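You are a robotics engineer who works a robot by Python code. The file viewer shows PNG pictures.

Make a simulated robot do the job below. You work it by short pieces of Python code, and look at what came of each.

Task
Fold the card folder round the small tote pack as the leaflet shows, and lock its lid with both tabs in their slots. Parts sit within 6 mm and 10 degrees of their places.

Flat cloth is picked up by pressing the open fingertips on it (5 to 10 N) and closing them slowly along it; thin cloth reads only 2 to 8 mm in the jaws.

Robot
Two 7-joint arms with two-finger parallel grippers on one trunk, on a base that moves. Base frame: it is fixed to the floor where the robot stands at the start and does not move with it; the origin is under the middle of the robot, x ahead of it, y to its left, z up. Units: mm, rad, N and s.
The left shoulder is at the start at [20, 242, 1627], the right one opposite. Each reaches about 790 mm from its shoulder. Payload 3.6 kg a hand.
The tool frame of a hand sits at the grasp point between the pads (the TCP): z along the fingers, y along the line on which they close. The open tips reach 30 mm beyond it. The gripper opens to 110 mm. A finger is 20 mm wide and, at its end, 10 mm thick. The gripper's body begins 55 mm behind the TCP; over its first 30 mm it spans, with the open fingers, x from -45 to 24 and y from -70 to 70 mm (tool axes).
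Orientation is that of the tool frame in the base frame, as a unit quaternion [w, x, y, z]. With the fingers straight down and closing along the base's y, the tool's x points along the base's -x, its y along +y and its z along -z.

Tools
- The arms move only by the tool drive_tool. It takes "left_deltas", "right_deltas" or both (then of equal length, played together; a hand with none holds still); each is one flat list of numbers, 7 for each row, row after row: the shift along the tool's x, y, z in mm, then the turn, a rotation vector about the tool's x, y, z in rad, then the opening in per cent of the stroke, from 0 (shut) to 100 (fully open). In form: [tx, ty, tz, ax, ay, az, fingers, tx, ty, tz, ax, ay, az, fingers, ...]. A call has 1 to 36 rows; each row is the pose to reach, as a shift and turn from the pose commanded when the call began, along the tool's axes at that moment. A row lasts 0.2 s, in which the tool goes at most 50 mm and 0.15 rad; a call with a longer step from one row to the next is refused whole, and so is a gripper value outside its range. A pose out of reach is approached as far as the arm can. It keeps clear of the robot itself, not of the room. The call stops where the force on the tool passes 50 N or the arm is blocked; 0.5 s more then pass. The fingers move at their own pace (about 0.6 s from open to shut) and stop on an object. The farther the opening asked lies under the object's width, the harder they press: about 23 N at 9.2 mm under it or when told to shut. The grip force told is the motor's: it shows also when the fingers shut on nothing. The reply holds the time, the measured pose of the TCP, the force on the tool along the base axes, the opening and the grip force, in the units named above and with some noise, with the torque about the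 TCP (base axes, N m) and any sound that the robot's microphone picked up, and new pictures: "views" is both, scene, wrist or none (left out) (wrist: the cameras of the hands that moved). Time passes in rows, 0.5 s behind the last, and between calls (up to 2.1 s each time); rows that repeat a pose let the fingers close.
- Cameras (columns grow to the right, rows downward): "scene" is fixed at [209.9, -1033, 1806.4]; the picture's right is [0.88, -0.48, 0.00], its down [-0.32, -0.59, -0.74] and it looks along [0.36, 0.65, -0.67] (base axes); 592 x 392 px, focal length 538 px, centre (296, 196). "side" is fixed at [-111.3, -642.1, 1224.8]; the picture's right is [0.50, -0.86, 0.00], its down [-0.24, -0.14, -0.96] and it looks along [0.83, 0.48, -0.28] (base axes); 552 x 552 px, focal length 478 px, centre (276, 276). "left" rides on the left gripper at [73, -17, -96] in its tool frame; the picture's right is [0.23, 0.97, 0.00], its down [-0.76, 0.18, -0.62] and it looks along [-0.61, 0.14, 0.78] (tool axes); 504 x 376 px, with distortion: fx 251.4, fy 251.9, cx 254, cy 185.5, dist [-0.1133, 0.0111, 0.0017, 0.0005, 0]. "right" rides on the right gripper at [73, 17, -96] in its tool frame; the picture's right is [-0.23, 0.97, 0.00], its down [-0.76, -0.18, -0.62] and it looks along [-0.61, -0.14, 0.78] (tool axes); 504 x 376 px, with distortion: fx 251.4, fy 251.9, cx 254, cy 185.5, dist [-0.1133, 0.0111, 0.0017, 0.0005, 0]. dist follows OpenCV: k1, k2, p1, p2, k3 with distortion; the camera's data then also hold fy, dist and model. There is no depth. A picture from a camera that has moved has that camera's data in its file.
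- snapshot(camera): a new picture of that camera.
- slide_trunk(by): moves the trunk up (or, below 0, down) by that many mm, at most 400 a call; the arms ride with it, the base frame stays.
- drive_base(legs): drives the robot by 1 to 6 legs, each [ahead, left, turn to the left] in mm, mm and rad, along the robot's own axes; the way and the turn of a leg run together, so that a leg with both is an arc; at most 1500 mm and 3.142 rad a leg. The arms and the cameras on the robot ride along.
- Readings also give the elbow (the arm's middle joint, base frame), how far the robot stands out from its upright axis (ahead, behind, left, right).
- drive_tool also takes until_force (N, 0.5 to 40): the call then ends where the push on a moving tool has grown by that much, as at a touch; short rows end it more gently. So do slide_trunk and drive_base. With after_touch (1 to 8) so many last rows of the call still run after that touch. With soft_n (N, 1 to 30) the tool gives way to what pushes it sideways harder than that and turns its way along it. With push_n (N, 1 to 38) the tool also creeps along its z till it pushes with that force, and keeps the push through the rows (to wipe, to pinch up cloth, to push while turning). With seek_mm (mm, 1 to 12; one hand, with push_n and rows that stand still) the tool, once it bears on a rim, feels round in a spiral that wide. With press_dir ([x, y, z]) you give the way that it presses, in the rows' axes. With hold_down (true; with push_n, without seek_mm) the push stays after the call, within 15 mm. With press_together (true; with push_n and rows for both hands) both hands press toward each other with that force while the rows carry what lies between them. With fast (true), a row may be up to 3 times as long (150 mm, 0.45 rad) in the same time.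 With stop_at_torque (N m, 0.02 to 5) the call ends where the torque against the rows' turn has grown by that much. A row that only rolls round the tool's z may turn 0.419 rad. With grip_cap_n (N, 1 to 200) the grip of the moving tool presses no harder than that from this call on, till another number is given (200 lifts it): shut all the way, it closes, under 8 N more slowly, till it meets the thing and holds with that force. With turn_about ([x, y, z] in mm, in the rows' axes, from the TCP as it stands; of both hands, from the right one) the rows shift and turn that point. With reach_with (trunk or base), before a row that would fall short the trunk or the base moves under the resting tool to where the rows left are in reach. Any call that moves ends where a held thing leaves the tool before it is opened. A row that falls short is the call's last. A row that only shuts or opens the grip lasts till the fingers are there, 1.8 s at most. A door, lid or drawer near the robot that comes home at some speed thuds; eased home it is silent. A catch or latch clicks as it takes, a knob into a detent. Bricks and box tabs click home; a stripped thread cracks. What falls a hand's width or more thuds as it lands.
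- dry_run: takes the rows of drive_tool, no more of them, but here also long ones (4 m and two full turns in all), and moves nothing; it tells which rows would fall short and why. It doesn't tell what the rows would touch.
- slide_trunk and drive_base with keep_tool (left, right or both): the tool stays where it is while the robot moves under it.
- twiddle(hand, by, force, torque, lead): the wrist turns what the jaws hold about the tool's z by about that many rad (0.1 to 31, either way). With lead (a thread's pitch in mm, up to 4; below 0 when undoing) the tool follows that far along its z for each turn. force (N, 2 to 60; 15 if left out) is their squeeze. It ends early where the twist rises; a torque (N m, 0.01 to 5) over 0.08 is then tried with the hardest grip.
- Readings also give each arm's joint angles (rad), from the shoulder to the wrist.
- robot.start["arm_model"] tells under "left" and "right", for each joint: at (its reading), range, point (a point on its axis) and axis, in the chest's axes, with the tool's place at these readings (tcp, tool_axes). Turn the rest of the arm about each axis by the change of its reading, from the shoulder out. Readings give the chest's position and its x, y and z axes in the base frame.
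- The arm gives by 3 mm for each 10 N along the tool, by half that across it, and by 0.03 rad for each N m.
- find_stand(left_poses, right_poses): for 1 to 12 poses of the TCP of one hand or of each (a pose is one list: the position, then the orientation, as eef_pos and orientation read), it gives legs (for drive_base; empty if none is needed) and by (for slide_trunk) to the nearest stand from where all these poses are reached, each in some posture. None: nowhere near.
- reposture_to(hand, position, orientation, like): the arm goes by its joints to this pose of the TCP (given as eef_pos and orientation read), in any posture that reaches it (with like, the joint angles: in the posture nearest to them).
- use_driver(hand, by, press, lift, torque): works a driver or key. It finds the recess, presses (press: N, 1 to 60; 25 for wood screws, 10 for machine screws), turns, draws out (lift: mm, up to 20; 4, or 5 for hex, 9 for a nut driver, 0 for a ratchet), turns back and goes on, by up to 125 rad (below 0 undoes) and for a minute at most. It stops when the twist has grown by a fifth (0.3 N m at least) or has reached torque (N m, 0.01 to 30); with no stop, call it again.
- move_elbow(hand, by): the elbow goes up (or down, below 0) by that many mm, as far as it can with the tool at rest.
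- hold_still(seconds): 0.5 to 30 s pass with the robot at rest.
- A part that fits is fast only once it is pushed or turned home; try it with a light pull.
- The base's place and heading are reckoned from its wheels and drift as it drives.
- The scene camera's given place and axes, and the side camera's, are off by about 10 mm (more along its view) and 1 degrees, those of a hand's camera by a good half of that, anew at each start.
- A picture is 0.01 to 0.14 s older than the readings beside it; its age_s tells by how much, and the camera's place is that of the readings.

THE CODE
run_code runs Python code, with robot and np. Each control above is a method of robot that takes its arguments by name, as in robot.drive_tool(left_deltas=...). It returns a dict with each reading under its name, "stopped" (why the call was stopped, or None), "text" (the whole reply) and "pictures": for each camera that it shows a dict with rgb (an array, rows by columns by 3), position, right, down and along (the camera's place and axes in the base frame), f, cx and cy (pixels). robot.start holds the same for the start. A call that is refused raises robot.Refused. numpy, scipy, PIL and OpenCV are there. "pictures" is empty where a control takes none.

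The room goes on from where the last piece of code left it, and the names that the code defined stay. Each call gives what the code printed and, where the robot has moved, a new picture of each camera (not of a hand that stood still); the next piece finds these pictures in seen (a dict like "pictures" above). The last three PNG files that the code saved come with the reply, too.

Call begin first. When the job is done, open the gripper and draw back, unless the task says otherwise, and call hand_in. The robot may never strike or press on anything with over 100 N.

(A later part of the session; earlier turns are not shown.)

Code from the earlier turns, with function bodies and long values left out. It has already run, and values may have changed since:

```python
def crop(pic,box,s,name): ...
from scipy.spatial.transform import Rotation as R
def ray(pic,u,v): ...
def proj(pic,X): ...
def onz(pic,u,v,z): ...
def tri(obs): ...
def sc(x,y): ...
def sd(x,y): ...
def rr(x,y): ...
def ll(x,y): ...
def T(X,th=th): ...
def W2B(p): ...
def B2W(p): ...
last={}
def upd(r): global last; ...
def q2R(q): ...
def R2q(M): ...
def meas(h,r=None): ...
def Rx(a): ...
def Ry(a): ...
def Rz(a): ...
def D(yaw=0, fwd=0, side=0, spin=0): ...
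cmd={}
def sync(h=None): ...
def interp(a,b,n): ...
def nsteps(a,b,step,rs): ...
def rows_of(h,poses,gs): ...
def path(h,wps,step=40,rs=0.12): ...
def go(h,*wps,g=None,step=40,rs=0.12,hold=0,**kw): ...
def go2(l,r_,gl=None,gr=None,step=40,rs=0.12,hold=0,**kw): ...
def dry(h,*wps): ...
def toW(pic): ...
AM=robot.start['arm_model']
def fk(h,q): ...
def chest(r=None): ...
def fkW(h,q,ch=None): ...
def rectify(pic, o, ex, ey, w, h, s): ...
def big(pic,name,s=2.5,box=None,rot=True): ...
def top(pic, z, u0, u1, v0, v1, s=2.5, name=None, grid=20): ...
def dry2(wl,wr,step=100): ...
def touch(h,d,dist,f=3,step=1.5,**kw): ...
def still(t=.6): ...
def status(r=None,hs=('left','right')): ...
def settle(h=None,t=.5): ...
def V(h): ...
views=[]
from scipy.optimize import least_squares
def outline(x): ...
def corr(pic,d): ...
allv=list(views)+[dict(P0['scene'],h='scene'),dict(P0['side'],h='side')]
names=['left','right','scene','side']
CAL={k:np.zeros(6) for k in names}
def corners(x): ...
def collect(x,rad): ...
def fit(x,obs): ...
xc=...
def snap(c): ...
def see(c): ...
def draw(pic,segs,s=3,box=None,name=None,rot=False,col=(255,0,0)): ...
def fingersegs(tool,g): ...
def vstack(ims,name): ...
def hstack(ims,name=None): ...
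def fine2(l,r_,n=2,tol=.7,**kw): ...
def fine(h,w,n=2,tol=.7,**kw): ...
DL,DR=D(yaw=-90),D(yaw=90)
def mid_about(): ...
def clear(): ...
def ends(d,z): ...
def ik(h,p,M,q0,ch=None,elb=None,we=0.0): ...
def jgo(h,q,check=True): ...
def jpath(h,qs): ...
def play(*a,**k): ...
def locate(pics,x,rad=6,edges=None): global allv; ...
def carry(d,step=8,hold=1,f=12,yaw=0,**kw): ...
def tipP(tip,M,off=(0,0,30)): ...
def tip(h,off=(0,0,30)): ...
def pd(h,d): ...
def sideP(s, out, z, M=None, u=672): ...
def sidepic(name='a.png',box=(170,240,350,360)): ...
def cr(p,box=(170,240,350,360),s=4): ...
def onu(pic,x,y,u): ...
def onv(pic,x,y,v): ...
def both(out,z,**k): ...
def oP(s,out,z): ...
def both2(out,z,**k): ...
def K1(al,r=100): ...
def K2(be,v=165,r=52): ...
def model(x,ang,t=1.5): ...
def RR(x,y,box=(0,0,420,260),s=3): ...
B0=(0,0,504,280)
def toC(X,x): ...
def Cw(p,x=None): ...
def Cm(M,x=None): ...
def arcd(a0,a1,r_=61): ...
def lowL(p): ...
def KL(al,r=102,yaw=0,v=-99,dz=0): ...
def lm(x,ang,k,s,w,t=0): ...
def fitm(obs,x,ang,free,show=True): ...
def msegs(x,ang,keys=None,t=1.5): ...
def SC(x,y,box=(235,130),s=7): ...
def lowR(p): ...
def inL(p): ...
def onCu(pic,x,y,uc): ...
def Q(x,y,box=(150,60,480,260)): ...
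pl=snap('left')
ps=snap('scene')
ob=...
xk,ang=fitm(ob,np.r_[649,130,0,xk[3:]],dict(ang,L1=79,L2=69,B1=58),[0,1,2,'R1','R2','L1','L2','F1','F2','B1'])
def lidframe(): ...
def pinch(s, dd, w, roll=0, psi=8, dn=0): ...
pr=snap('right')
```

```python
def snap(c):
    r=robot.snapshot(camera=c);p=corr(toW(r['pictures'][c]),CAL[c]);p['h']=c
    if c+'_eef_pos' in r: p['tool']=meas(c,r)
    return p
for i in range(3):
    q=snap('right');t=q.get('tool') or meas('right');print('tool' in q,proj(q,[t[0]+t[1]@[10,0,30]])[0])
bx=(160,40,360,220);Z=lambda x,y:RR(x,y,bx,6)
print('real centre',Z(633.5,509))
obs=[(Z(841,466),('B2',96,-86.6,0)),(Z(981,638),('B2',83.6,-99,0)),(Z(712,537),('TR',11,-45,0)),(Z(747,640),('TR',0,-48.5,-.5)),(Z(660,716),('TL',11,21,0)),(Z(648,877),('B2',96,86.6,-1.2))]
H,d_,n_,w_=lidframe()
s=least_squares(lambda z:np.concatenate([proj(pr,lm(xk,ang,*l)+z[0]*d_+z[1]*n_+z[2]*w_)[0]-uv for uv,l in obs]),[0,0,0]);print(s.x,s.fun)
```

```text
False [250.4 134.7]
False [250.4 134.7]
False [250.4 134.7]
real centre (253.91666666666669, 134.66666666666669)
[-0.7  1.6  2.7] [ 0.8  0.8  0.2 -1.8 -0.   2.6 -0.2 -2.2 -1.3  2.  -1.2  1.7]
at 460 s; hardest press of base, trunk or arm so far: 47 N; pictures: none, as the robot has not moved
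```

```python
def nomcam(h):
    vs=[p for p in views if p['h']==h];q=dict(vs[0])
    q['position']=np.mean([p['tool'][1].T@(p['position']-p['tool'][0]) for p in vs],0)
    for k in('right','down','along'): q[k]=np.mean([p['tool'][1].T@p[k] for p in vs],0)
    return q
NC={h:nomcam(h) for h in('left','right')}
A3=lambda x,y:(60+x/3-.5,80+y/3-.5)
FO=[('right',A3(295,232),10,-1,110),('right',A3(335,310),-10,-1,110),('right',A3(905,100),10,1,110),('right',A3(905,200),-10,1,110),
('left',A3(298,135),10,-1,110),('left',A3(298,222),-10,-1,110),('left',A3(885,262),10,1,110),('left',A3(847,332),-10,1,110),
('right',Z(525,532),10,1,17.1),('right',Z(742,486),10,-1,17.1)]
obs0=collect(xc,4);dcs=[]
for vi,ei,q in obs0:
    p=allv[vi];d=ray(p,*q)[1];dcs.append([d@p['right'],d@p['down'],d@p['along']])
def f(z):
    x=z[:13];E=outline(x);cal={k:z[13+6*i:19+6*i] for i,k in enumerate(names)};cs=[corr(p,cal[p['h']]) for p in allv];out=[]
    for (vi,ei,q),dc in zip(obs0,dcs):
        c=cs[vi];a,b,_=E[ei];n=np.cross(a-c['position'],b-c['position']);n/=np.linalg.norm(n)
        out.append(c['f']*(n@(c['right']*dc[0]+c['down']*dc[1]+c['along']*dc[2])))
    pri=[np.r_[cal[k][:3]/s,cal[k][3:]/r_] for k,(s,r_) in zip(names,[(4,.5),(4,.5),(15,1),(15,1)])]
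    fo=np.concatenate([proj(corr(NC[h],cal[h]),[xx,sg*(g/2+z[-1]),30])[0]-uv for h,uv,xx,sg,g in FO])
    return np.r_[np.array(out)/2.5,np.concatenate(pri),fo*2]
s=least_squares(f,np.r_[xc,np.concatenate([CAL[k] for k in names]),1.],loss='soft_l1',f_scale=1.5)
print(s.x[:13],s.x[-1]);print((s.fun[-20:]/2).round(1));print('edge rms',np.sqrt(np.mean((s.fun[:len(obs0)]*2.5)**2)))
for i,k in enumerate(names): print(k,CAL[k].round(2),s.x[13+6*i:19+6*i].round(2))
newCAL={k:s.x[13+6*i:19+6*i] for i,k in enumerate(names)}
```

```text
[671.5 210.3   0.1  73.4  99.   35.8  42.3  10.2  43.2  77.9   7.5 137.2  12.4] 1.5939811674515525
[-0.4 -0.5  0.7  0.4 -0.   0.  -0.5 -0.1  0.3 -1.  -0.2  1.5  0.5 -1.6 -1.2  0.6  0.6 -0.1 -0.4  0.2]
edge rms 0.43300245722722114
left [-0.8 -3.5  1.9  0.6 -0.2 -0.3] [-1.1 -4.4  1.2  0.4 -0.2 -0.4]
right [-2.6  1.2  6.   0.5  0.1  0.2] [-3.  -0.6  6.1  0.1  0.1  0.2]
scene [-3.9  0.   0.7  0.8  0.   0.1] [-1.8 -0.6 -1.1  0.8 -0.   0.1]
side [-8.4 -1.1 -7.8 -1.   0.5 -0.1] [-4.3  0.7 -6.9 -0.9  0.2 -0.1]
at 460 s; hardest press of base, trunk or arm so far: 47 N; pictures: none, as the robot has not moved
```

```python
CAL.update(newCAL)
pr=snap('right')
s=least_squares(lambda z:np.concatenate([proj(pr,lm(xk,ang,*l)+z[0]*d_+z[1]*n_+z[2]*w_)[0]-uv for uv,l in obs]),[0,0,0]);print(s.x,s.fun)
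LO=s.x[0]*d_+s.x[1]*n_+s.x[2]*w_
_lf=lidframe
def lidframe():
    H,d,n,w=_lf();return H+LO,d,n,w
go('right',pinch(-1,5.0,21),step=3,until_force=3)
fine('right',pinch(-1,5.0,21),tol=.6)
def inlid(h):
    H,d,n,w=lidframe();q=tip(h,(10,0,30))-H;return np.array([q@d,q@n,q@w])
print(inlid('right'))
pr=snap('right');big(pr,'b.png',6,(160,40,360,220),rot=True);sidepic('a.png',(240,230,360,310))
```

```text
[-1.7  1.9  3.9] [ 0.9  0.9  0.4 -0.9 -0.2  2.1 -0.3 -2.6 -1.4  1.2 -1.3  0.6]
R [801.8  80.6 984.3] z [-0.05, 0.99, -0.12] y [-0.85, 0.02, 0.52] F [-0.4 -0.3  1.2] g 17.1 0.0 elb [ 555. -138. 1134.]
  > right hand out of reach, approached as far as the arm can: row 1 (row 1: the arm is stretched; short by 4.0 mm and 0.0 rad)
R [800.5  78.5 982.1] z [-0.05, 0.99, -0.12] y [-0.85, 0.02, 0.52] F [-0.2  0.9  0.3] g 17.1 0.0 elb [ 559. -133. 1155.]
[  4.1  -2.3 -23.1]
at 464 s; hardest press of base, trunk or arm so far: 47 N; pictures: scene, right, side, b.png, a.png
```

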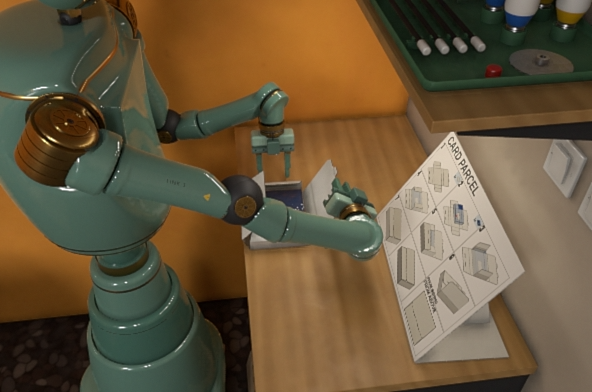

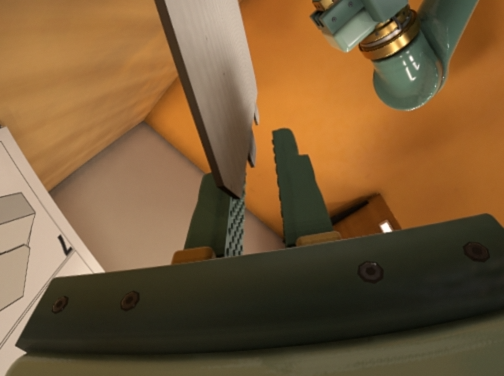

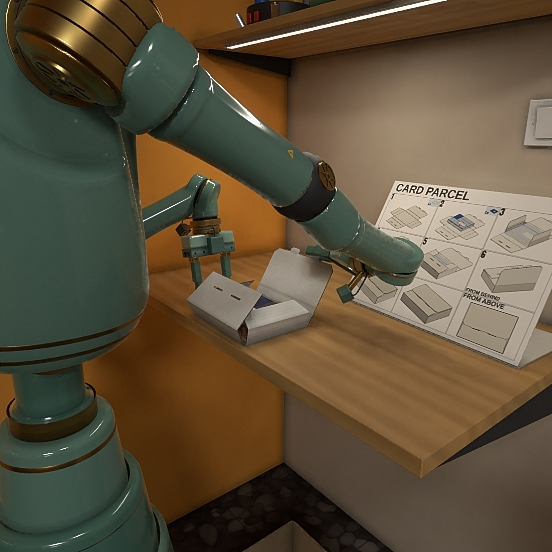

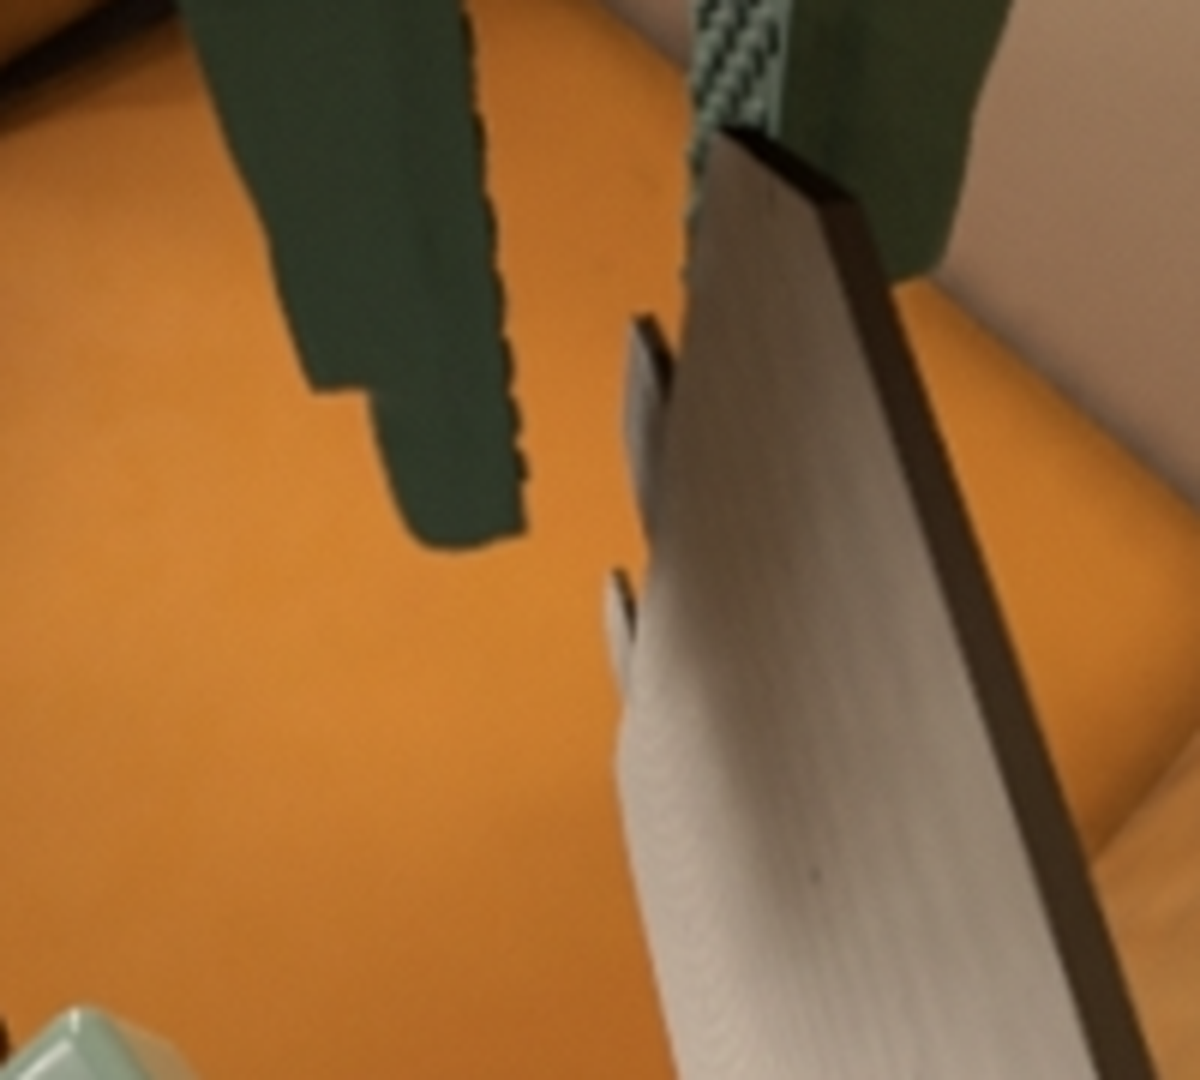

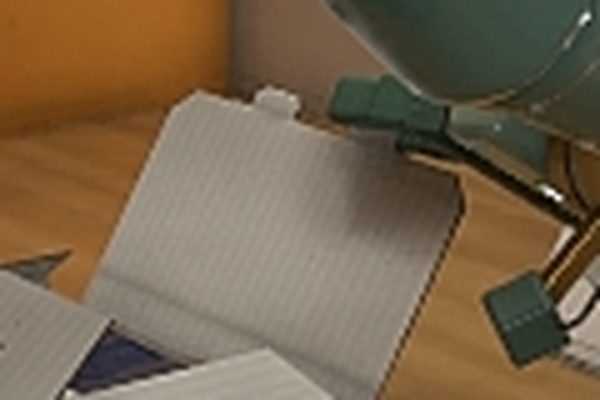

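```python
H,d_,n_,w_=lidframe()
go('right',cmd['right'][0]+d_*1.0-n_*.5,quiet=True);settle('right');print(inlid('right'))
r=play(Rr=[cmd['right']]*8,gr=0,grip_cap_n=8);settle('right');q=inlid('right');print(q)
a=snap('right')
def rollpose(h,P0,Hc,a):
    Rm=R.from_rotvec(-w_*np.radians(a)).as_matrix();return (Hc+Rm@(P0[0]-Hc),Rm@P0[1])
P0_=cmd['right'];Hc=tip('right',(10,0,30))-d_*q[0]
r=play(Rr=[rollpose('right',P0_,Hc,a_) for a_ in np.linspace(0,56,13)[1:]],until_force=10)
b=snap('right');hstack([cr(a,(190,60,330,220),5).rotate(180),cr(b,(190,60,330,220),5).rotate(180)],'a.png');sidepic('b.png',(240,230,360,310))
```

```text
[  4.3  -2.2 -20.6]
R [800.7  80.8 981.9] z [-0.05, 0.99, -0.12] y [-0.85, 0.02, 0.52] F [-0.7 -0.1  0.8] g 1.4 10.8 elb [ 558. -137. 1144.]
[  4.1  -2.  -20.8]
R [783.5  78.8 984.4] z [0.07, 0.99, -0.13] y [-0.91, 0.01, -0.42] F [ 0.9  0.7 -0.2] g 1.4 11.0 elb [ 491. -160. 1068.]
at 471 s; hardest press of base, trunk or arm so far: 47 N; pictures: scene, right, side, a.png, b.png
```

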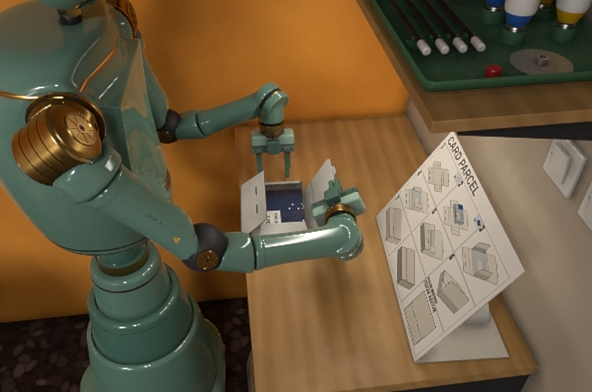

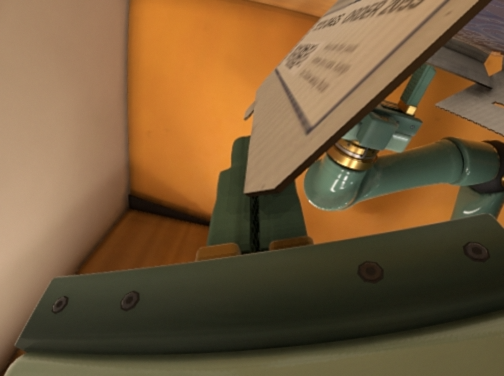

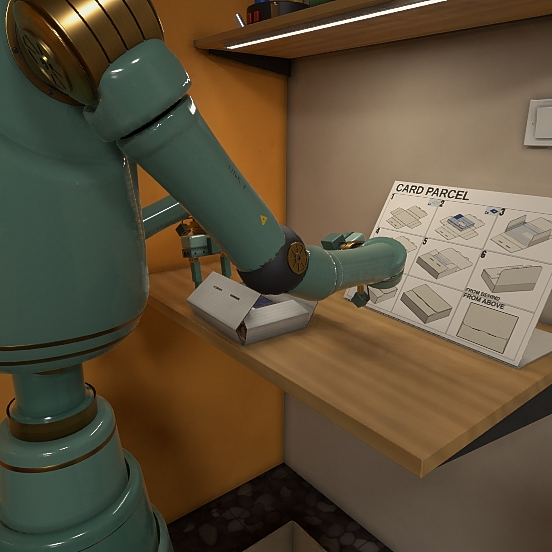

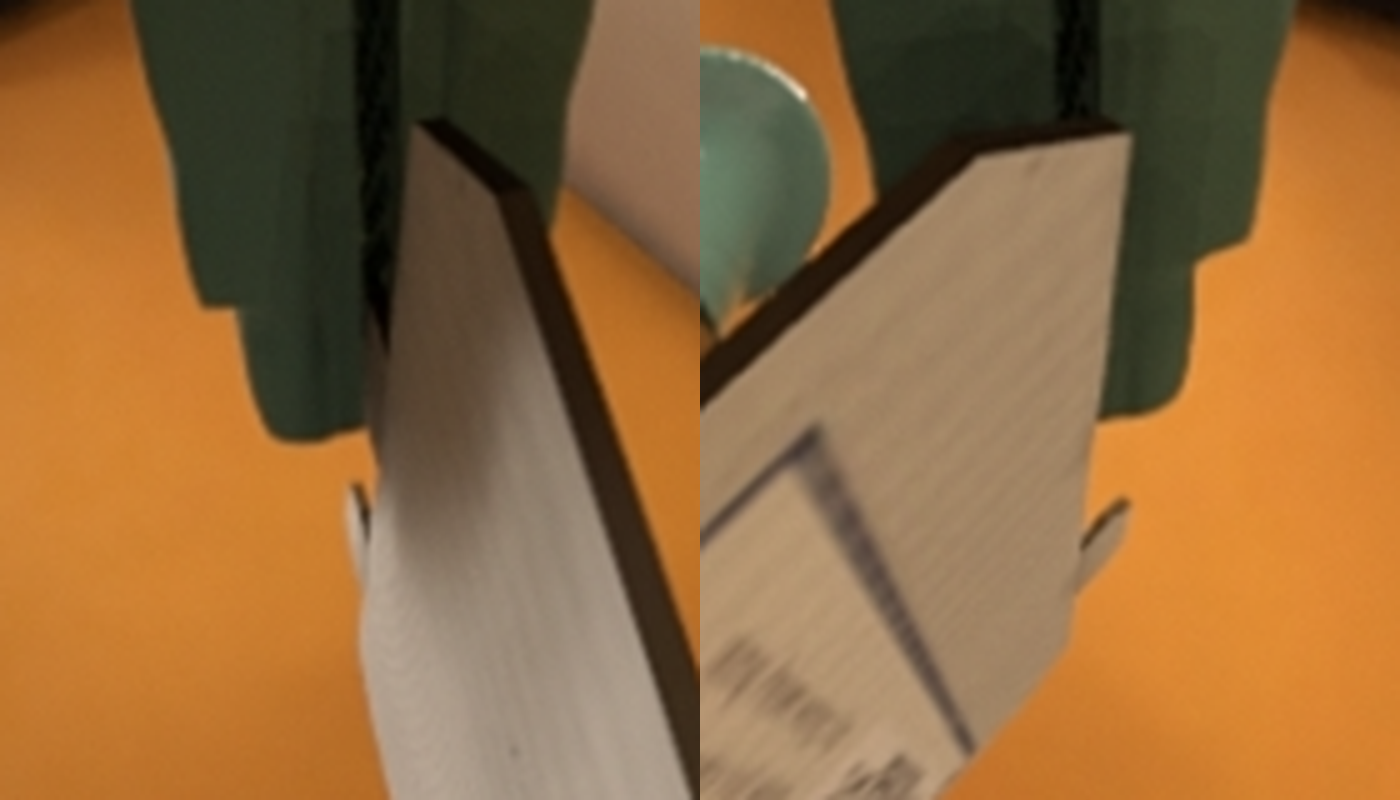

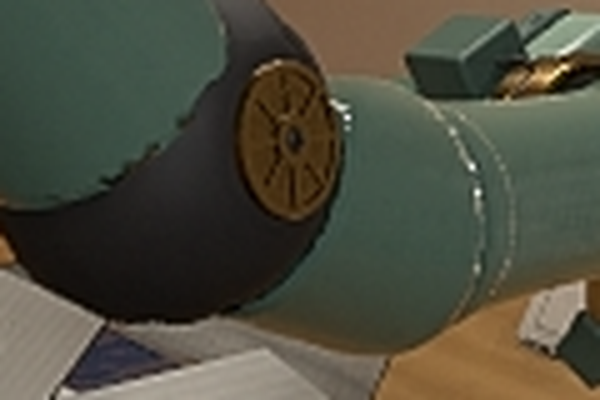

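```python
settle('right')
r=play(Rr=[rollpose('right',P0_,Hc,a_) for a_ in np.linspace(56,114,14)[1:]],until_force=10);still(1.5);clear()
b=snap('right');sync('right')
play(Rr=[cmd['right']]*3,gr=6,quiet=True)
a=snap('right')
xt=cmd['right'][1][:,0]
go('right',cmd['right'][0]-xt*14,step=3,quiet=True)
c=snap('right');hstack([cr(i,(180,60,340,230),3.2).rotate(180) for i in(b,a,c)],'a.png')
```

```text
R [774.3  82.5 969.2] z [0.16, 0.99, -0.01] y [-0.13, 0.01, -0.99] F [-0.2 -0.7  2. ] g 1.7 11.3 elb [ 467. -141. 1052.]
L [649.9 279.7 904.1] z [-0.0, -0.18, -0.98] y [1.0, -0.0, 0.0] F [-0.1  0.1  0.1] g 61.0 0.1 elb [ 376.  348. 1009.]
R [774.5  82.5 969.2] z [0.16, 0.99, -0.01] y [-0.13, 0.01, -0.99] F [-0.4 -0.1  2.2] g 1.7 10.7 elb [ 467. -141. 1052.]
left elbow rel [  98.  262. -305.] dist 280 | right elbow rel [ 189. -227. -262.] dist 295 | base [254.  91.] wall gap 162
at 478 s; hardest press of base, trunk or arm so far: 47 N; pictures: scene, right, side, a.png
```

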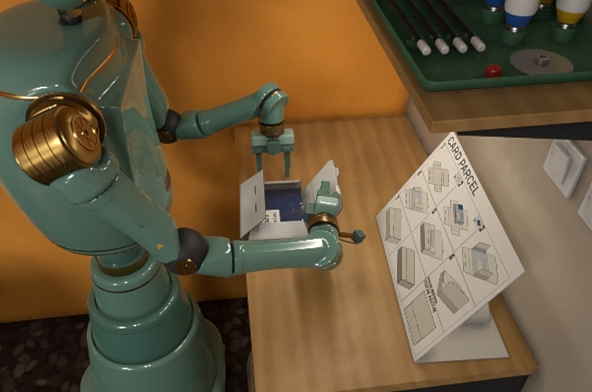

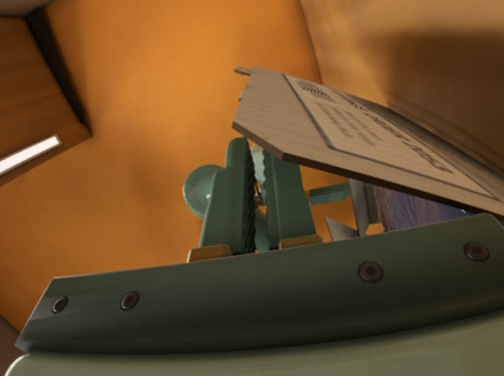

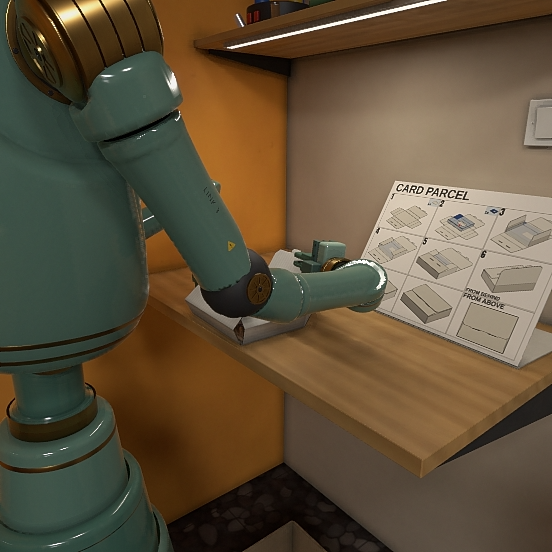

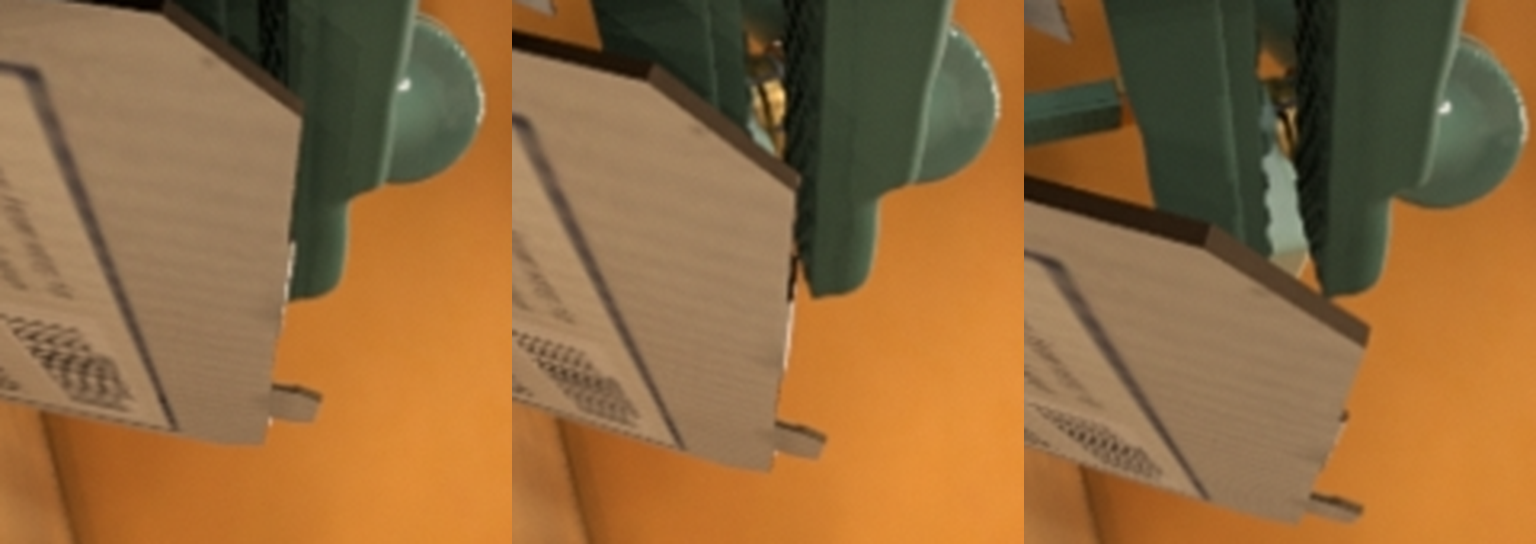

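```python
go('right',cmd['right'][0]-w_*95-xt*6,step=15,quiet=True)
go('right',pinch(-1,25,125,roll=55,dn=0),pinch(-1,22,120,dn=-12),step=15,g=30,quiet=True)
go('right',pinch(-1,22,60,dn=-14),step=12);settle('right')
pr=snap('right');big(pr,'b.png',7,(160,10,330,170),rot=True);sidepic('a.png',(240,230,360,310))
```

```text
R [ 796.6   43.1 1002.4] z [-0.05, 0.99, -0.12] y [-0.86, 0.02, 0.52] F [ 0.8  0.6 -0.1] g 33.1 0.1 elb [ 530. -183. 1108.]
at 487 s; hardest press of base, trunk or arm so far: 47 N; pictures: scene, right, side, b.png, a.png
```

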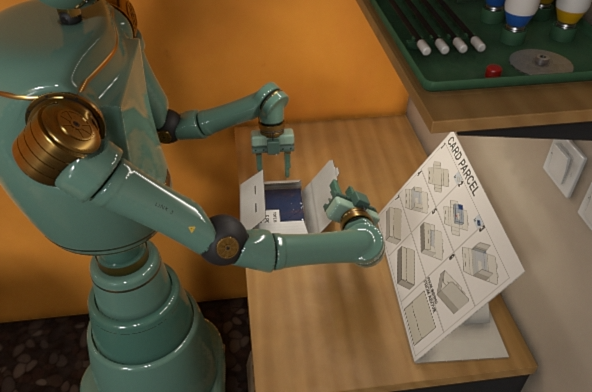

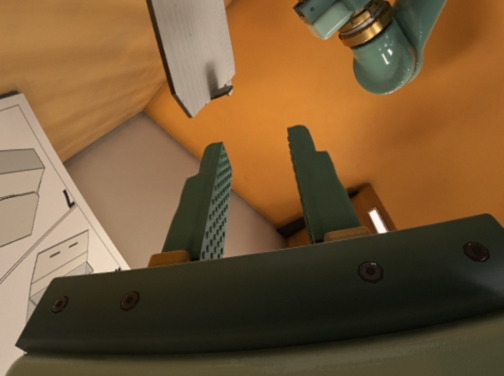

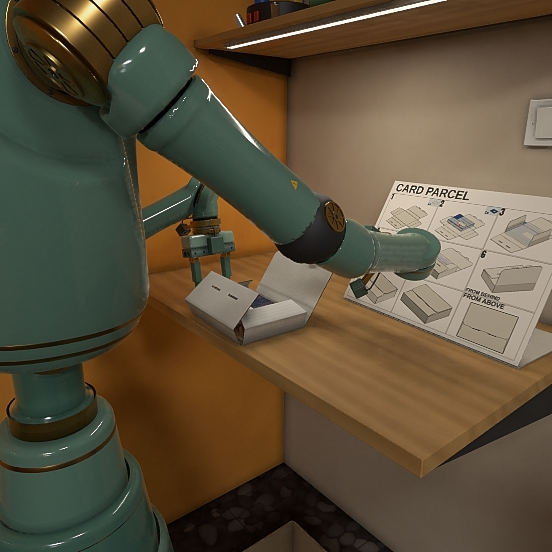

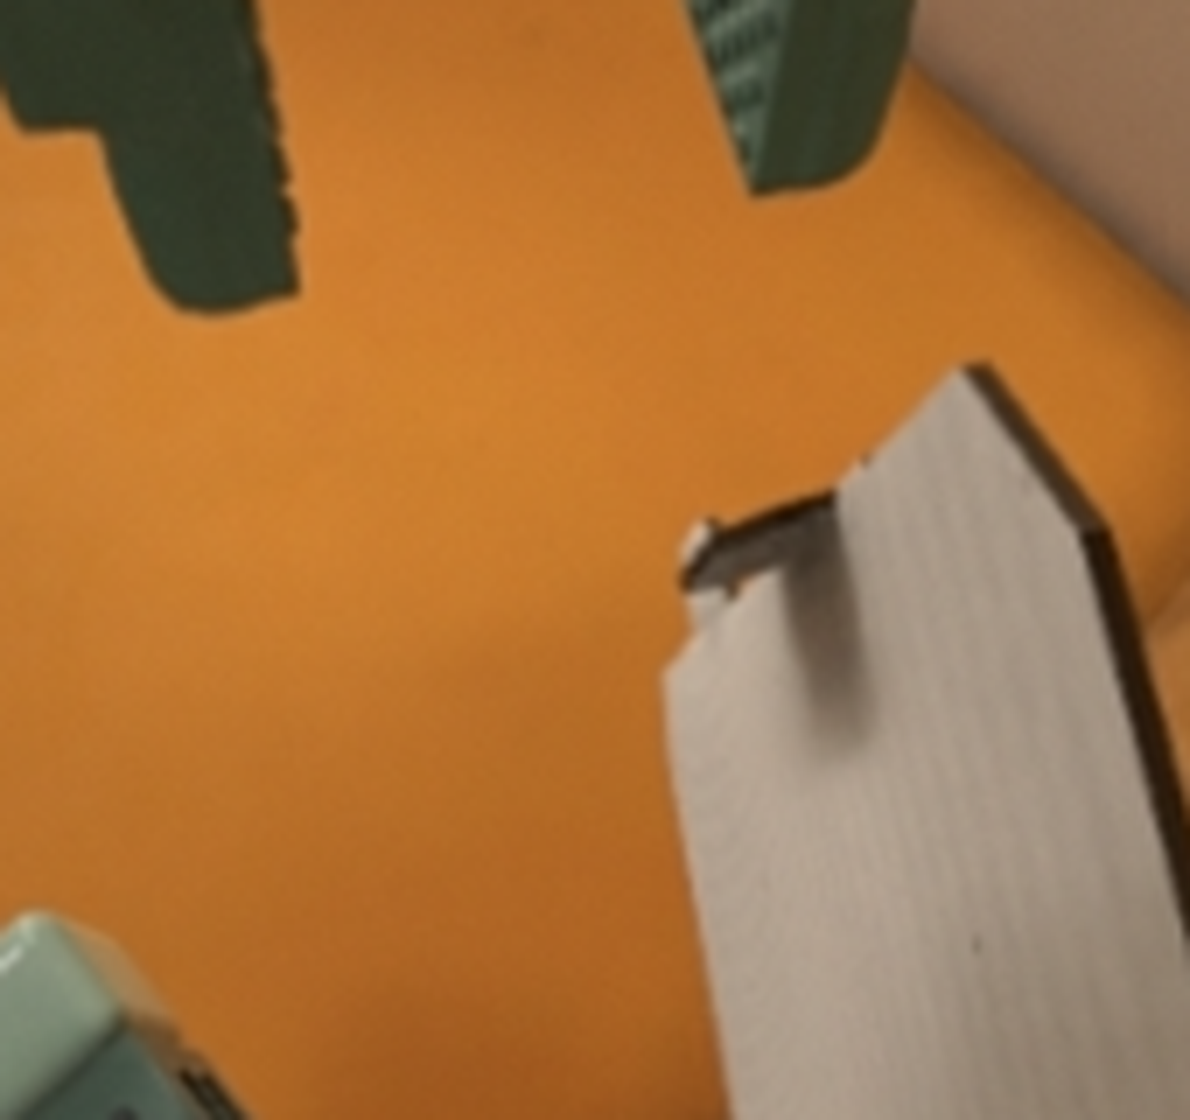

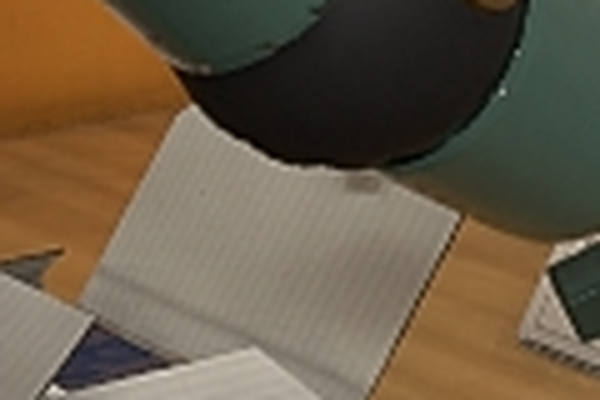

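```python
bx=(160,10,330,170);Z=lambda x,y:RR(x,y,bx,7)
obs=[(Z(976,365),('B2',96,-86.6,0)),(Z(1094,530),('B2',83.6,-99,0)),(Z(712,521),('TL',11,21,0)),(Z(665,680),('B2',96,86.6,-1.2))]
tabo=[(Z(835,497),('TR',1.2,-48.5,0)),(Z(712,541),('TR',11,-45,0)),(Z(683,584),('TR',11,-21,0))]
H,d_,n_,w_=lidframe()
def f(z):
    a=dict(ang,TR=z[3]);return np.concatenate([proj(pr,lm(xk,a,*l)+z[0]*d_+z[1]*n_+z[2]*w_)[0]-uv for uv,l in obs+tabo])
s=least_squares(f,[0,0,0,90]);print(s.x,s.fun);ang['TR']=s.x[3]
LO=s.x[0]*d_+s.x[1]*n_+s.x[2]*w_
for ps_ in(8,):
    dry('left',tipP(Cw([60,150,950]),Cm(Rx(-40)@DL)),pinch(1,25,80,dn=-25),pinch(1,20,22),pinch(1,5.5,22),*[pinch(1,5.5,22,a) for a in(30,60,90,115)])
print(last['trunk travel left (down, up)'])
```

```text
[-3.2 10.2  9.2 92.5] [ 1.3 -0.5 -0.9  0.4  0.6 -0.1 -0.   0.3 -0.  -0.1 -0.6  0.3 -0.  -0.1]
left hand would fall short: row 6, 7, 8 (row 6: the arm is stretched; short by 52.0 mm and 0.0 rad; another posture of the arm reaches the last pose; with reach_with the robot looks for a place from which the rows are in reach)
[-427.0, 336.0]
at 487 s; hardest press of base, trunk or arm so far: 47 N; pictures: scene, side
```

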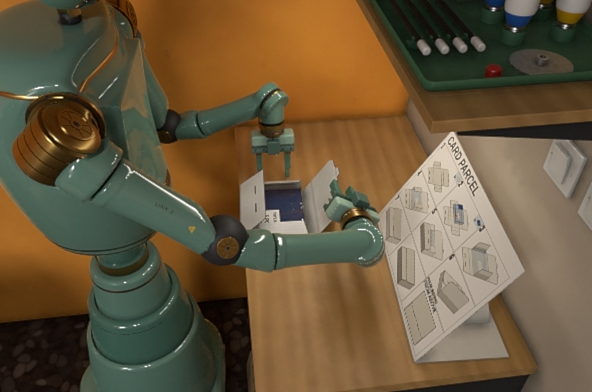

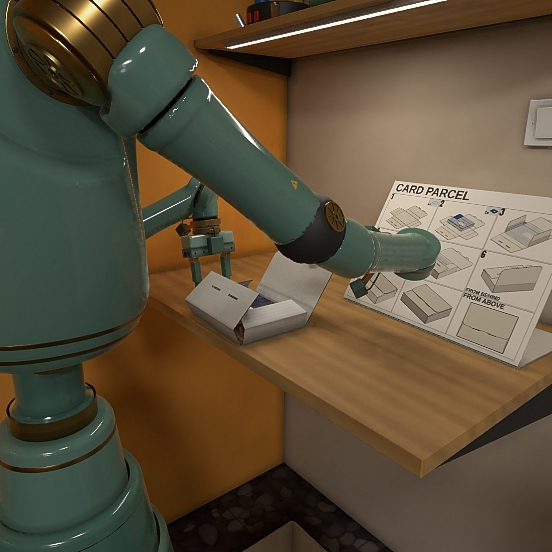

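```python
go('right',pinch(-1,22,150,dn=-45),step=15,quiet=True)
go('left',tipP(Cw([20,150,900]),Cm(Rx(-15)@DL)),g=16,step=12,quiet=True)
go('left',tipP(Cw([60,135,935]),Cm(Rx(-45)@DL)),step=15);clear()
go('left',pinch(1,22,112,dn=-50),step=15);clear()
r=upd(robot.slide_trunk(by=-75,keep_tool='both'));sync();status();clear();print(chest()[0],[l for l in r['text'].split('\n') if 'reach' in l or 'lean' in l])
dry('left',pinch(1,25,80,dn=-25),pinch(1,20,22),pinch(1,5.5,22),*[pinch(1,5.5,22,a) for a in(30,60,90,115)])
```

```text
L [712.1 283.5 957.7] z [-0.02, -0.71, -0.7] y [1.0, -0.02, -0.0] F [-0.1 -0.   0. ] g 17.7 0.0 elb [ 444.  341. 1037.]
left elbow rel [ 167.  253. -277.] dist 304 | right elbow rel [ 226. -330. -215.] dist 400 | base [254.  91.] wall gap 82
L [ 779.8  275.8 1018. ] z [-0.09, -0.99, -0.11] y [0.85, -0.02, -0.52] F [ 0.9 -0.9 -0.7] g 17.7 0.0 elb [ 538.  362. 1113.]
left elbow rel [ 261.  275. -200.] dist 379 | right elbow rel [ 226. -334. -215.] dist 403 | base [254.  91.] wall gap 43
L [ 780.3  275.6 1017.8] z [-0.09, -0.99, -0.12] y [0.85, -0.02, -0.52] F [ 0.1 -0.6  0.1] g 17.7 0.0 elb [ 535.  357. 1099.]
R [ 776.3  -43.8 1015.4] z [-0.06, 0.99, -0.12] y [-0.85, 0.01, 0.52] F [-0.1  0.4  0.4] g 33.1 0.1 elb [ 503. -251. 1087.]
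left elbow rel [ 256.  270. -206.] dist 372 | right elbow rel [ 224. -338. -218.] dist 405 | base [254.  91.] wall gap 43
[ 279.1   86.7 1304.9] ['left hand out of reach, approached as far as the arm can: row 1']
left hand would fall short: row 2, 3, 4 (row 2: the arm is stretched; short by 31.0 mm and 0.0 rad; another posture of the arm reaches the last pose; with reach_with the robot looks for a place from which the rows are in reach)
at 493 s; hardest press of base, trunk or arm so far: 47 N; pictures: scene, right, left, side
```

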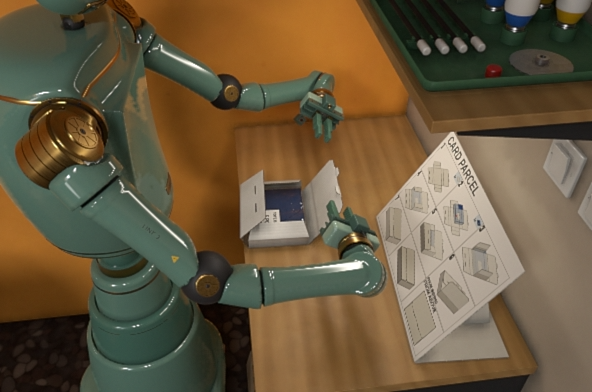

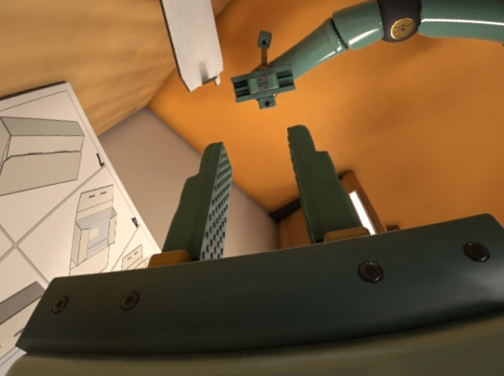

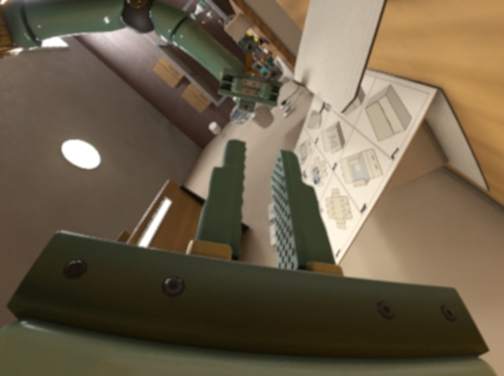

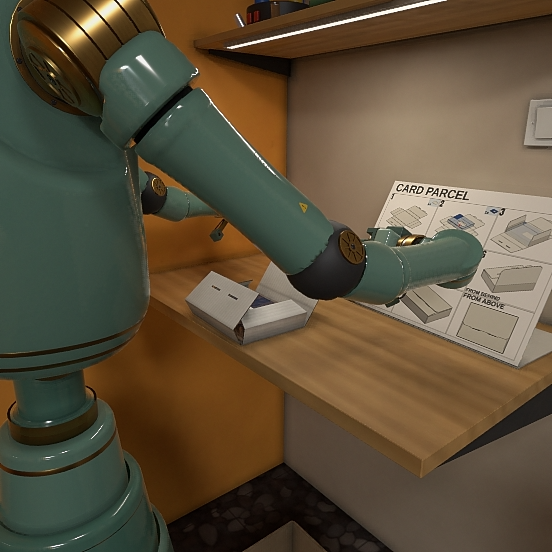

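```python
print(last['left_joint angles'])
go2(cmd['left'][0]+[-5,-15,50],cmd['right'][0]+[-10,0,50],step=15);clear()
r=upd(robot.slide_trunk(by=-62));sync();status();clear();print(chest()[0],last['left_joint angles'])
dry('left',pinch(1,25,80,dn=-25),pinch(1,20,22),pinch(1,5.5,22),*[pinch(1,5.5,22,a) for a in(30,60,90,115)])
```

```text
[0.838, 0.047, 0.583, 0.757, 2.838, 2.88, 0.627]
L [ 779.5  274.3 1018.4] z [-0.1, -0.99, -0.12] y [0.85, -0.02, -0.52] F [ 0.4  0.2 -0.3] g 17.7 0.2 elb [ 535.  358. 1100.]
R [ 774.4  -42.5 1029.8] z [-0.06, 0.99, -0.12] y [-0.85, 0.01, 0.52] F [ 0.3  0.5 -0.9] g 33.1 0.0 elb [ 497. -253. 1087.]
  > left hand out of reach, approached as far as the arm can: row 1 (row 1: joint 5, 6 at its end (1 is at the shoulder); short by 10.0 mm and 0.0 rad)
left elbow rel [ 256.  271. -205.] dist 373 | right elbow rel [ 218. -340. -218.] dist 404 | base [254.  91.] wall gap 44
L [784.3 273.3 941.1] z [-0.1, -0.99, -0.12] y [0.84, -0.02, -0.54] F [ 1.  -0.1 -0.1] g 17.7 0.0 elb [ 541.  357. 1027.]
R [772.3 -44.8 966.9] z [-0.06, 0.99, -0.12] y [-0.85, 0.01, 0.52] F [ 0.3 -0.1 -0.7] g 33.1 0.1 elb [ 495. -256. 1009.]
left elbow rel [ 250.  271. -217.] dist 369 | right elbow rel [ 204. -343. -234.] dist 399 | base [254.  91.] wall gap 46
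[ 291.1   86.8 1243.4] [0.843, 0.042, 0.578, 0.768, 2.854, 2.868, 0.641]
left hand would fall short: row 1 (row 1: joint 5, 6 at its end (1 is at the shoulder); short by 62.0 mm and 0.035 rad; another posture of the arm reaches the last pose; with reach_with the robot looks for a place from which the rows are in reach)
at 495 s; hardest press of base, trunk or arm so far: 47 N; pictures: scene, right, left, side
```

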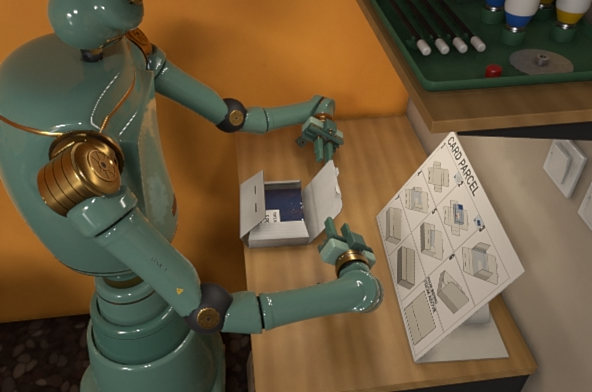

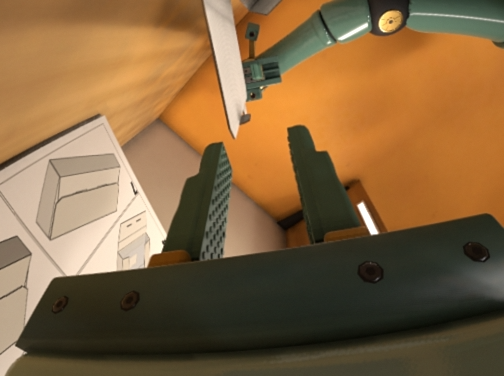

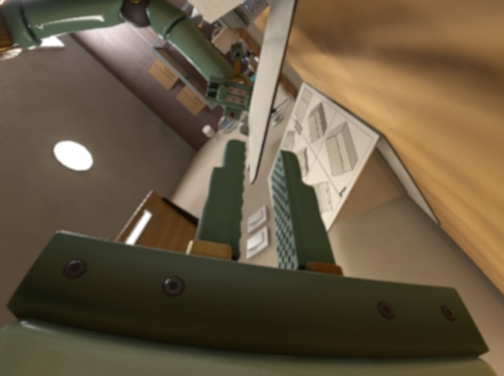

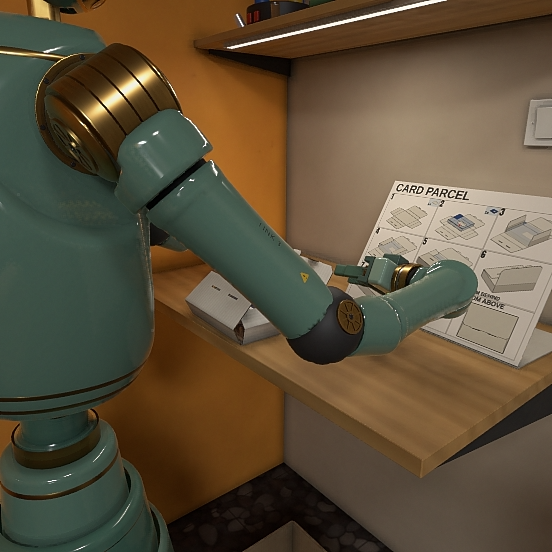

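```python
np.set_printoptions(precision=2)
def ikm(h,P_,q0,margin=.12,ch=None,elb=None):
    lo,hi=np.array(AM[h]['range']).T;lo=lo+margin;hi=hi-margin;p,M=P_
    def f(q):
        a,B,pts=fkW(h,q,ch);return np.r_[(a-p)/100,R.from_matrix(M.T@B).as_rotvec()*2,2e-3*(q-q0),0 if elb is None else .01*(pts[3][1]-elb)/100]
    s=least_squares(f,np.clip(q0,lo+.01,hi-.01),bounds=(lo,hi),max_nfev=80)
    return s.x,round(float(np.linalg.norm(s.fun[:6])*100),1)
for nm,q0 in(('B',np.array(last['left_joint angles'])),('A',np.array([.84,.04,.4,.9,.2,-2.3,-1.5]))):
  for psi in(8,25):
    q=q0.copy();print(nm,psi)
    for P_ in[pinch(1,22,40,psi=psi),pinch(1,5,22,psi=psi)]+[pinch(1,5,22,a,psi=psi) for a in(40,80,114)]:
        q,e=ikm('left',P_,q,elb=370);print('  ',q,e,fkW('left',q)[2][3].round())
np.set_printoptions(precision=1)
```

```text
B 8
   [ 0.98 -0.14  0.73  0.79  2.74  2.73  0.8 ] 0.0 [ 566.  303. 1060.]
   [ 0.94 -0.19  0.74  0.83  2.74  2.7   0.81] 0.0 [ 557.  287. 1051.]
   [ 0.83 -0.27  0.73  1.1   2.74  2.73  0.17] 0.0 [ 532.  262. 1029.]
   [ 0.81 -0.28  0.78  1.11  2.74  2.74 -0.56] 14.0 [ 526.  260. 1023.]
   [ 0.82 -0.28  0.87  1.04  2.74  2.74 -1.22] 18.7 [ 526.  262. 1023.]
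B 25
   [ 1.08 -0.07  0.46  0.67  2.74  2.71  0.84] 0.0 [ 585.  319. 1088.]
   [ 1.02 -0.12  0.46  0.74  2.74  2.69  0.86] 0.0 [ 576.  304. 1074.]
   [ 0.77 -0.27  0.5   1.33  2.74  2.62  0.42] 0.0 [ 520.  256. 1018.]
   [ 0.71 -0.28  0.58  1.43  2.74  2.69 -0.31] 47.0 [ 505.  256. 1005.]
   [ 0.82 -0.28  0.95  1.08  2.74  2.69 -1.2 ] 69.6 [ 525.  263. 1021.]
A 8
   [ 0.88  0.12  0.01  0.79  2.29 -2.17 -0.28] 0.0 [ 551.  365. 1042.]
   [ 0.84  0.15 -0.13  0.83  2.33 -2.03 -0.37] 0.0 [ 541.  369. 1032.]
   [ 0.69  0.14 -0.07  1.1   2.21 -1.93 -0.99] 0.0 [ 509.  369. 1001.]
   [ 0.58  0.14 -0.04  1.22  2.18 -1.82 -1.72] 0.0 [482. 369. 981.]
   [ 0.54  0.14 -0.04  1.2   2.23 -1.76 -2.4 ] 0.0 [471. 369. 974.]
A 25
   [ 1.05  0.13 -0.15  0.67  2.24 -2.31 -0.2 ] 0.0 [ 580.  363. 1083.]
   [ 1.    0.16 -0.32  0.74  2.29 -2.15 -0.27] 0.0 [ 572.  368. 1071.]
   [ 0.69  0.15 -0.11  1.33  1.95 -1.94 -0.76] 0.0 [ 507.  370. 1000.]
   [ 0.44  0.14 -0.06  1.58  1.79 -1.57 -1.55] 0.0 [444. 369. 960.]
   [ 0.33  0.14 -0.06  1.54  1.93 -1.31 -2.42] 0.0 [411. 369. 947.]
at 495 s; hardest press of base, trunk or arm so far: 47 N; pictures: none, as the robot has not moved
```

```python
def jpath(h,qs,n=4):
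    q0=np.array(last[h+'_joint angles'])
    for q in qs:
        for t in np.linspace(0,1,n+1)[1:]:
            p,M,pt=fkW(h,q0+(np.array(q)-q0)*t);print('  tip',(p+M@[0,0,30]).round(),'cam',(p+M@[85,-17,-96]).round(),'wrist',pt[5].round(),'elb',pt[3].round())
        q0=np.array(q);print()
ql=[[0.9,0.02,0.5,1.05,2.72,2.5,0.75],[0.45,0.0,0.15,1.75,2.6,1.6,0.8],[0.2,0.0,0.0,2.0,2.3,0.3,0.4],[0.3,0.03,0.0,1.85,2.2,-0.9,0.0],[0.55,0.1,0,1.45,2.25,-1.75,-0.25]]
jpath('left',ql)
```

```text
tip [793. 251. 934.] cam [748. 394. 903.] wrist [809. 463. 992.] elb [ 544.  354. 1032.]
  tip [807. 262. 930.] cam [762. 408. 917.] wrist [ 814.  463. 1019.] elb [ 547.  351. 1036.]
  tip [824. 277. 930.] cam [775. 421. 933.] wrist [ 816.  463. 1047.] elb [ 550.  349. 1039.]
  tip [842. 293. 934.] cam [788. 435. 953.] wrist [ 817.  461. 1074.] elb [ 553.  347. 1043.]

  tip [844. 332. 893.] cam [784. 463. 947.] wrist [ 794.  448. 1073.] elb [ 530.  343. 1017.]
  tip [848. 368. 877.] cam [780. 479. 957.] wrist [ 769.  428. 1073.] elb [505. 340. 995.]
  tip [853. 392. 886.] cam [774. 482. 981.] wrist [ 740.  402. 1075.] elb [476. 336. 975.]
  tip [855. 399. 916.] cam [ 762.  470. 1015.] wrist [ 707.  373. 1077.] elb [446. 332. 958.]

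  tip [868. 426. 958.] cam [ 762.  467. 1060.] wrist [ 690.  361. 1070.] elb [428. 331. 951.]
  tip [ 871.  430. 1013.] cam [ 751.  440. 1108.] wrist [ 673.  349. 1063.] elb [410. 330. 944.]
  tip [ 862.  409. 1073.] cam [ 729.  394. 1146.] wrist [ 654.  338. 1058.] elb [391. 329. 938.]
  tip [ 840.  364. 1126.] cam [ 695.  336. 1166.] wrist [ 635.  326. 1054.] elb [372. 328. 934.]

  tip [ 836.  326. 1160.] cam [ 686.  296. 1168.] wrist [ 645.  328. 1052.] elb [380. 330. 936.]
  tip [ 824.  281. 1180.] cam [ 675.  258. 1154.] wrist [ 654.  330. 1051.] elb [387. 333. 937.]
  tip [ 806.  233. 1183.] cam [ 664.  230. 1126.] wrist [ 663.  332. 1049.] elb [395. 335. 939.]
  tip [ 784.  188. 1168.] cam [ 657.  213. 1088.] wrist [ 671.  334. 1048.] elb [402. 337. 942.]

  tip [ 785.  167. 1145.] cam [ 669.  215. 1058.] wrist [ 694.  340. 1044.] elb [421. 342. 948.]
  tip [ 784.  152. 1118.] cam [ 682.  224. 1029.] wrist [ 715.  346. 1042.] elb [439. 348. 956.]
  tip [ 781.  144. 1088.] cam [ 697.  239. 1002.] wrist [ 736.  354. 1040.] elb [456. 353. 965.]
  tip [ 778.  145. 1057.] cam [713. 259. 979.] wrist [ 755.  363. 1040.] elb [473. 358. 975.]
at 495 s; hardest press of base, trunk or arm so far: 47 N; pictures: none, as the robot has not moved
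```

```python
ql=[[0.9,0.02,0.5,1.1,2.72,2.5,0.75],[0.62,0.0,0.15,1.85,2.6,1.6,0.8],[0.3,0.0,0.0,2.0,2.3,0.3,0.4],[0.33,0.03,0.0,1.85,2.2,-0.9,0.0],[0.55,0.1,0,1.45,2.25,-1.65,-0.25]]
q0=np.array(last['left_joint angles']);T_=[]
for q in ql:
    for t in np.linspace(0,1,8):
        p,M,pt=fkW('left',q0+(np.array(q)-q0)*t);T_.append(p+M@[0,0,30])
    q0=np.array(q)
T_=np.array(T_);print(T_.min(0),T_.max(0))
if T_[:,2].min()>915:
    for q in ql: jgo('left',q)
    clear()
```

```text
[781.1 147.9 934.5] [ 898.2  431.8 1213.5]
L [842.9 323.  966.1] z [0.15, -0.75, -0.64] y [0.95, 0.28, -0.1] F [ 0.5 -0.6 -0.9] g 17.7 0.0 elb [ 558.  341. 1044.]
   q [0.915, -0.005, 0.55, 1.107, 2.618, 2.555, 0.684]
L [ 870.8  399.2 1069.1] z [0.84, 0.13, -0.52] y [0.54, -0.18, 0.82] F [ 0.3 -0.2 -1.5] g 17.7 0.0 elb [490. 324. 984.]
   q [0.623, -0.03, 0.176, 1.859, 2.583, 1.607, 0.763]
Traceback (most recent call last):
  File "code92", line 10, in <module>
    for q in ql: jgo('left',q)
                 ~~~^^^^^^^^^^
  File "code29", line 5, in jgo
    r=upd(robot.reposture_to(hand=h,position=[float(x) for x in W2B(p)],orientation=[float(x) for x in R2q(RW@M)],like=[float(x) for x in q]))
          ~~~~~~~~~~~~~~~~~~^^^^^^^^^^^^^^^^^^^^^^^^^^^^^^^^^^^^^^^^^^^^^^^^^^^^^^^^^^^^^^^^^^^^^^^^^^^^^^^^^^^^^^^^^^^^^^^^^^^^^^^^^^^^^^^^^
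Refused: it found no way there; nothing moved
at 498 s; hardest press of base, trunk or arm so far: 47 N; pictures: scene, left, side
```

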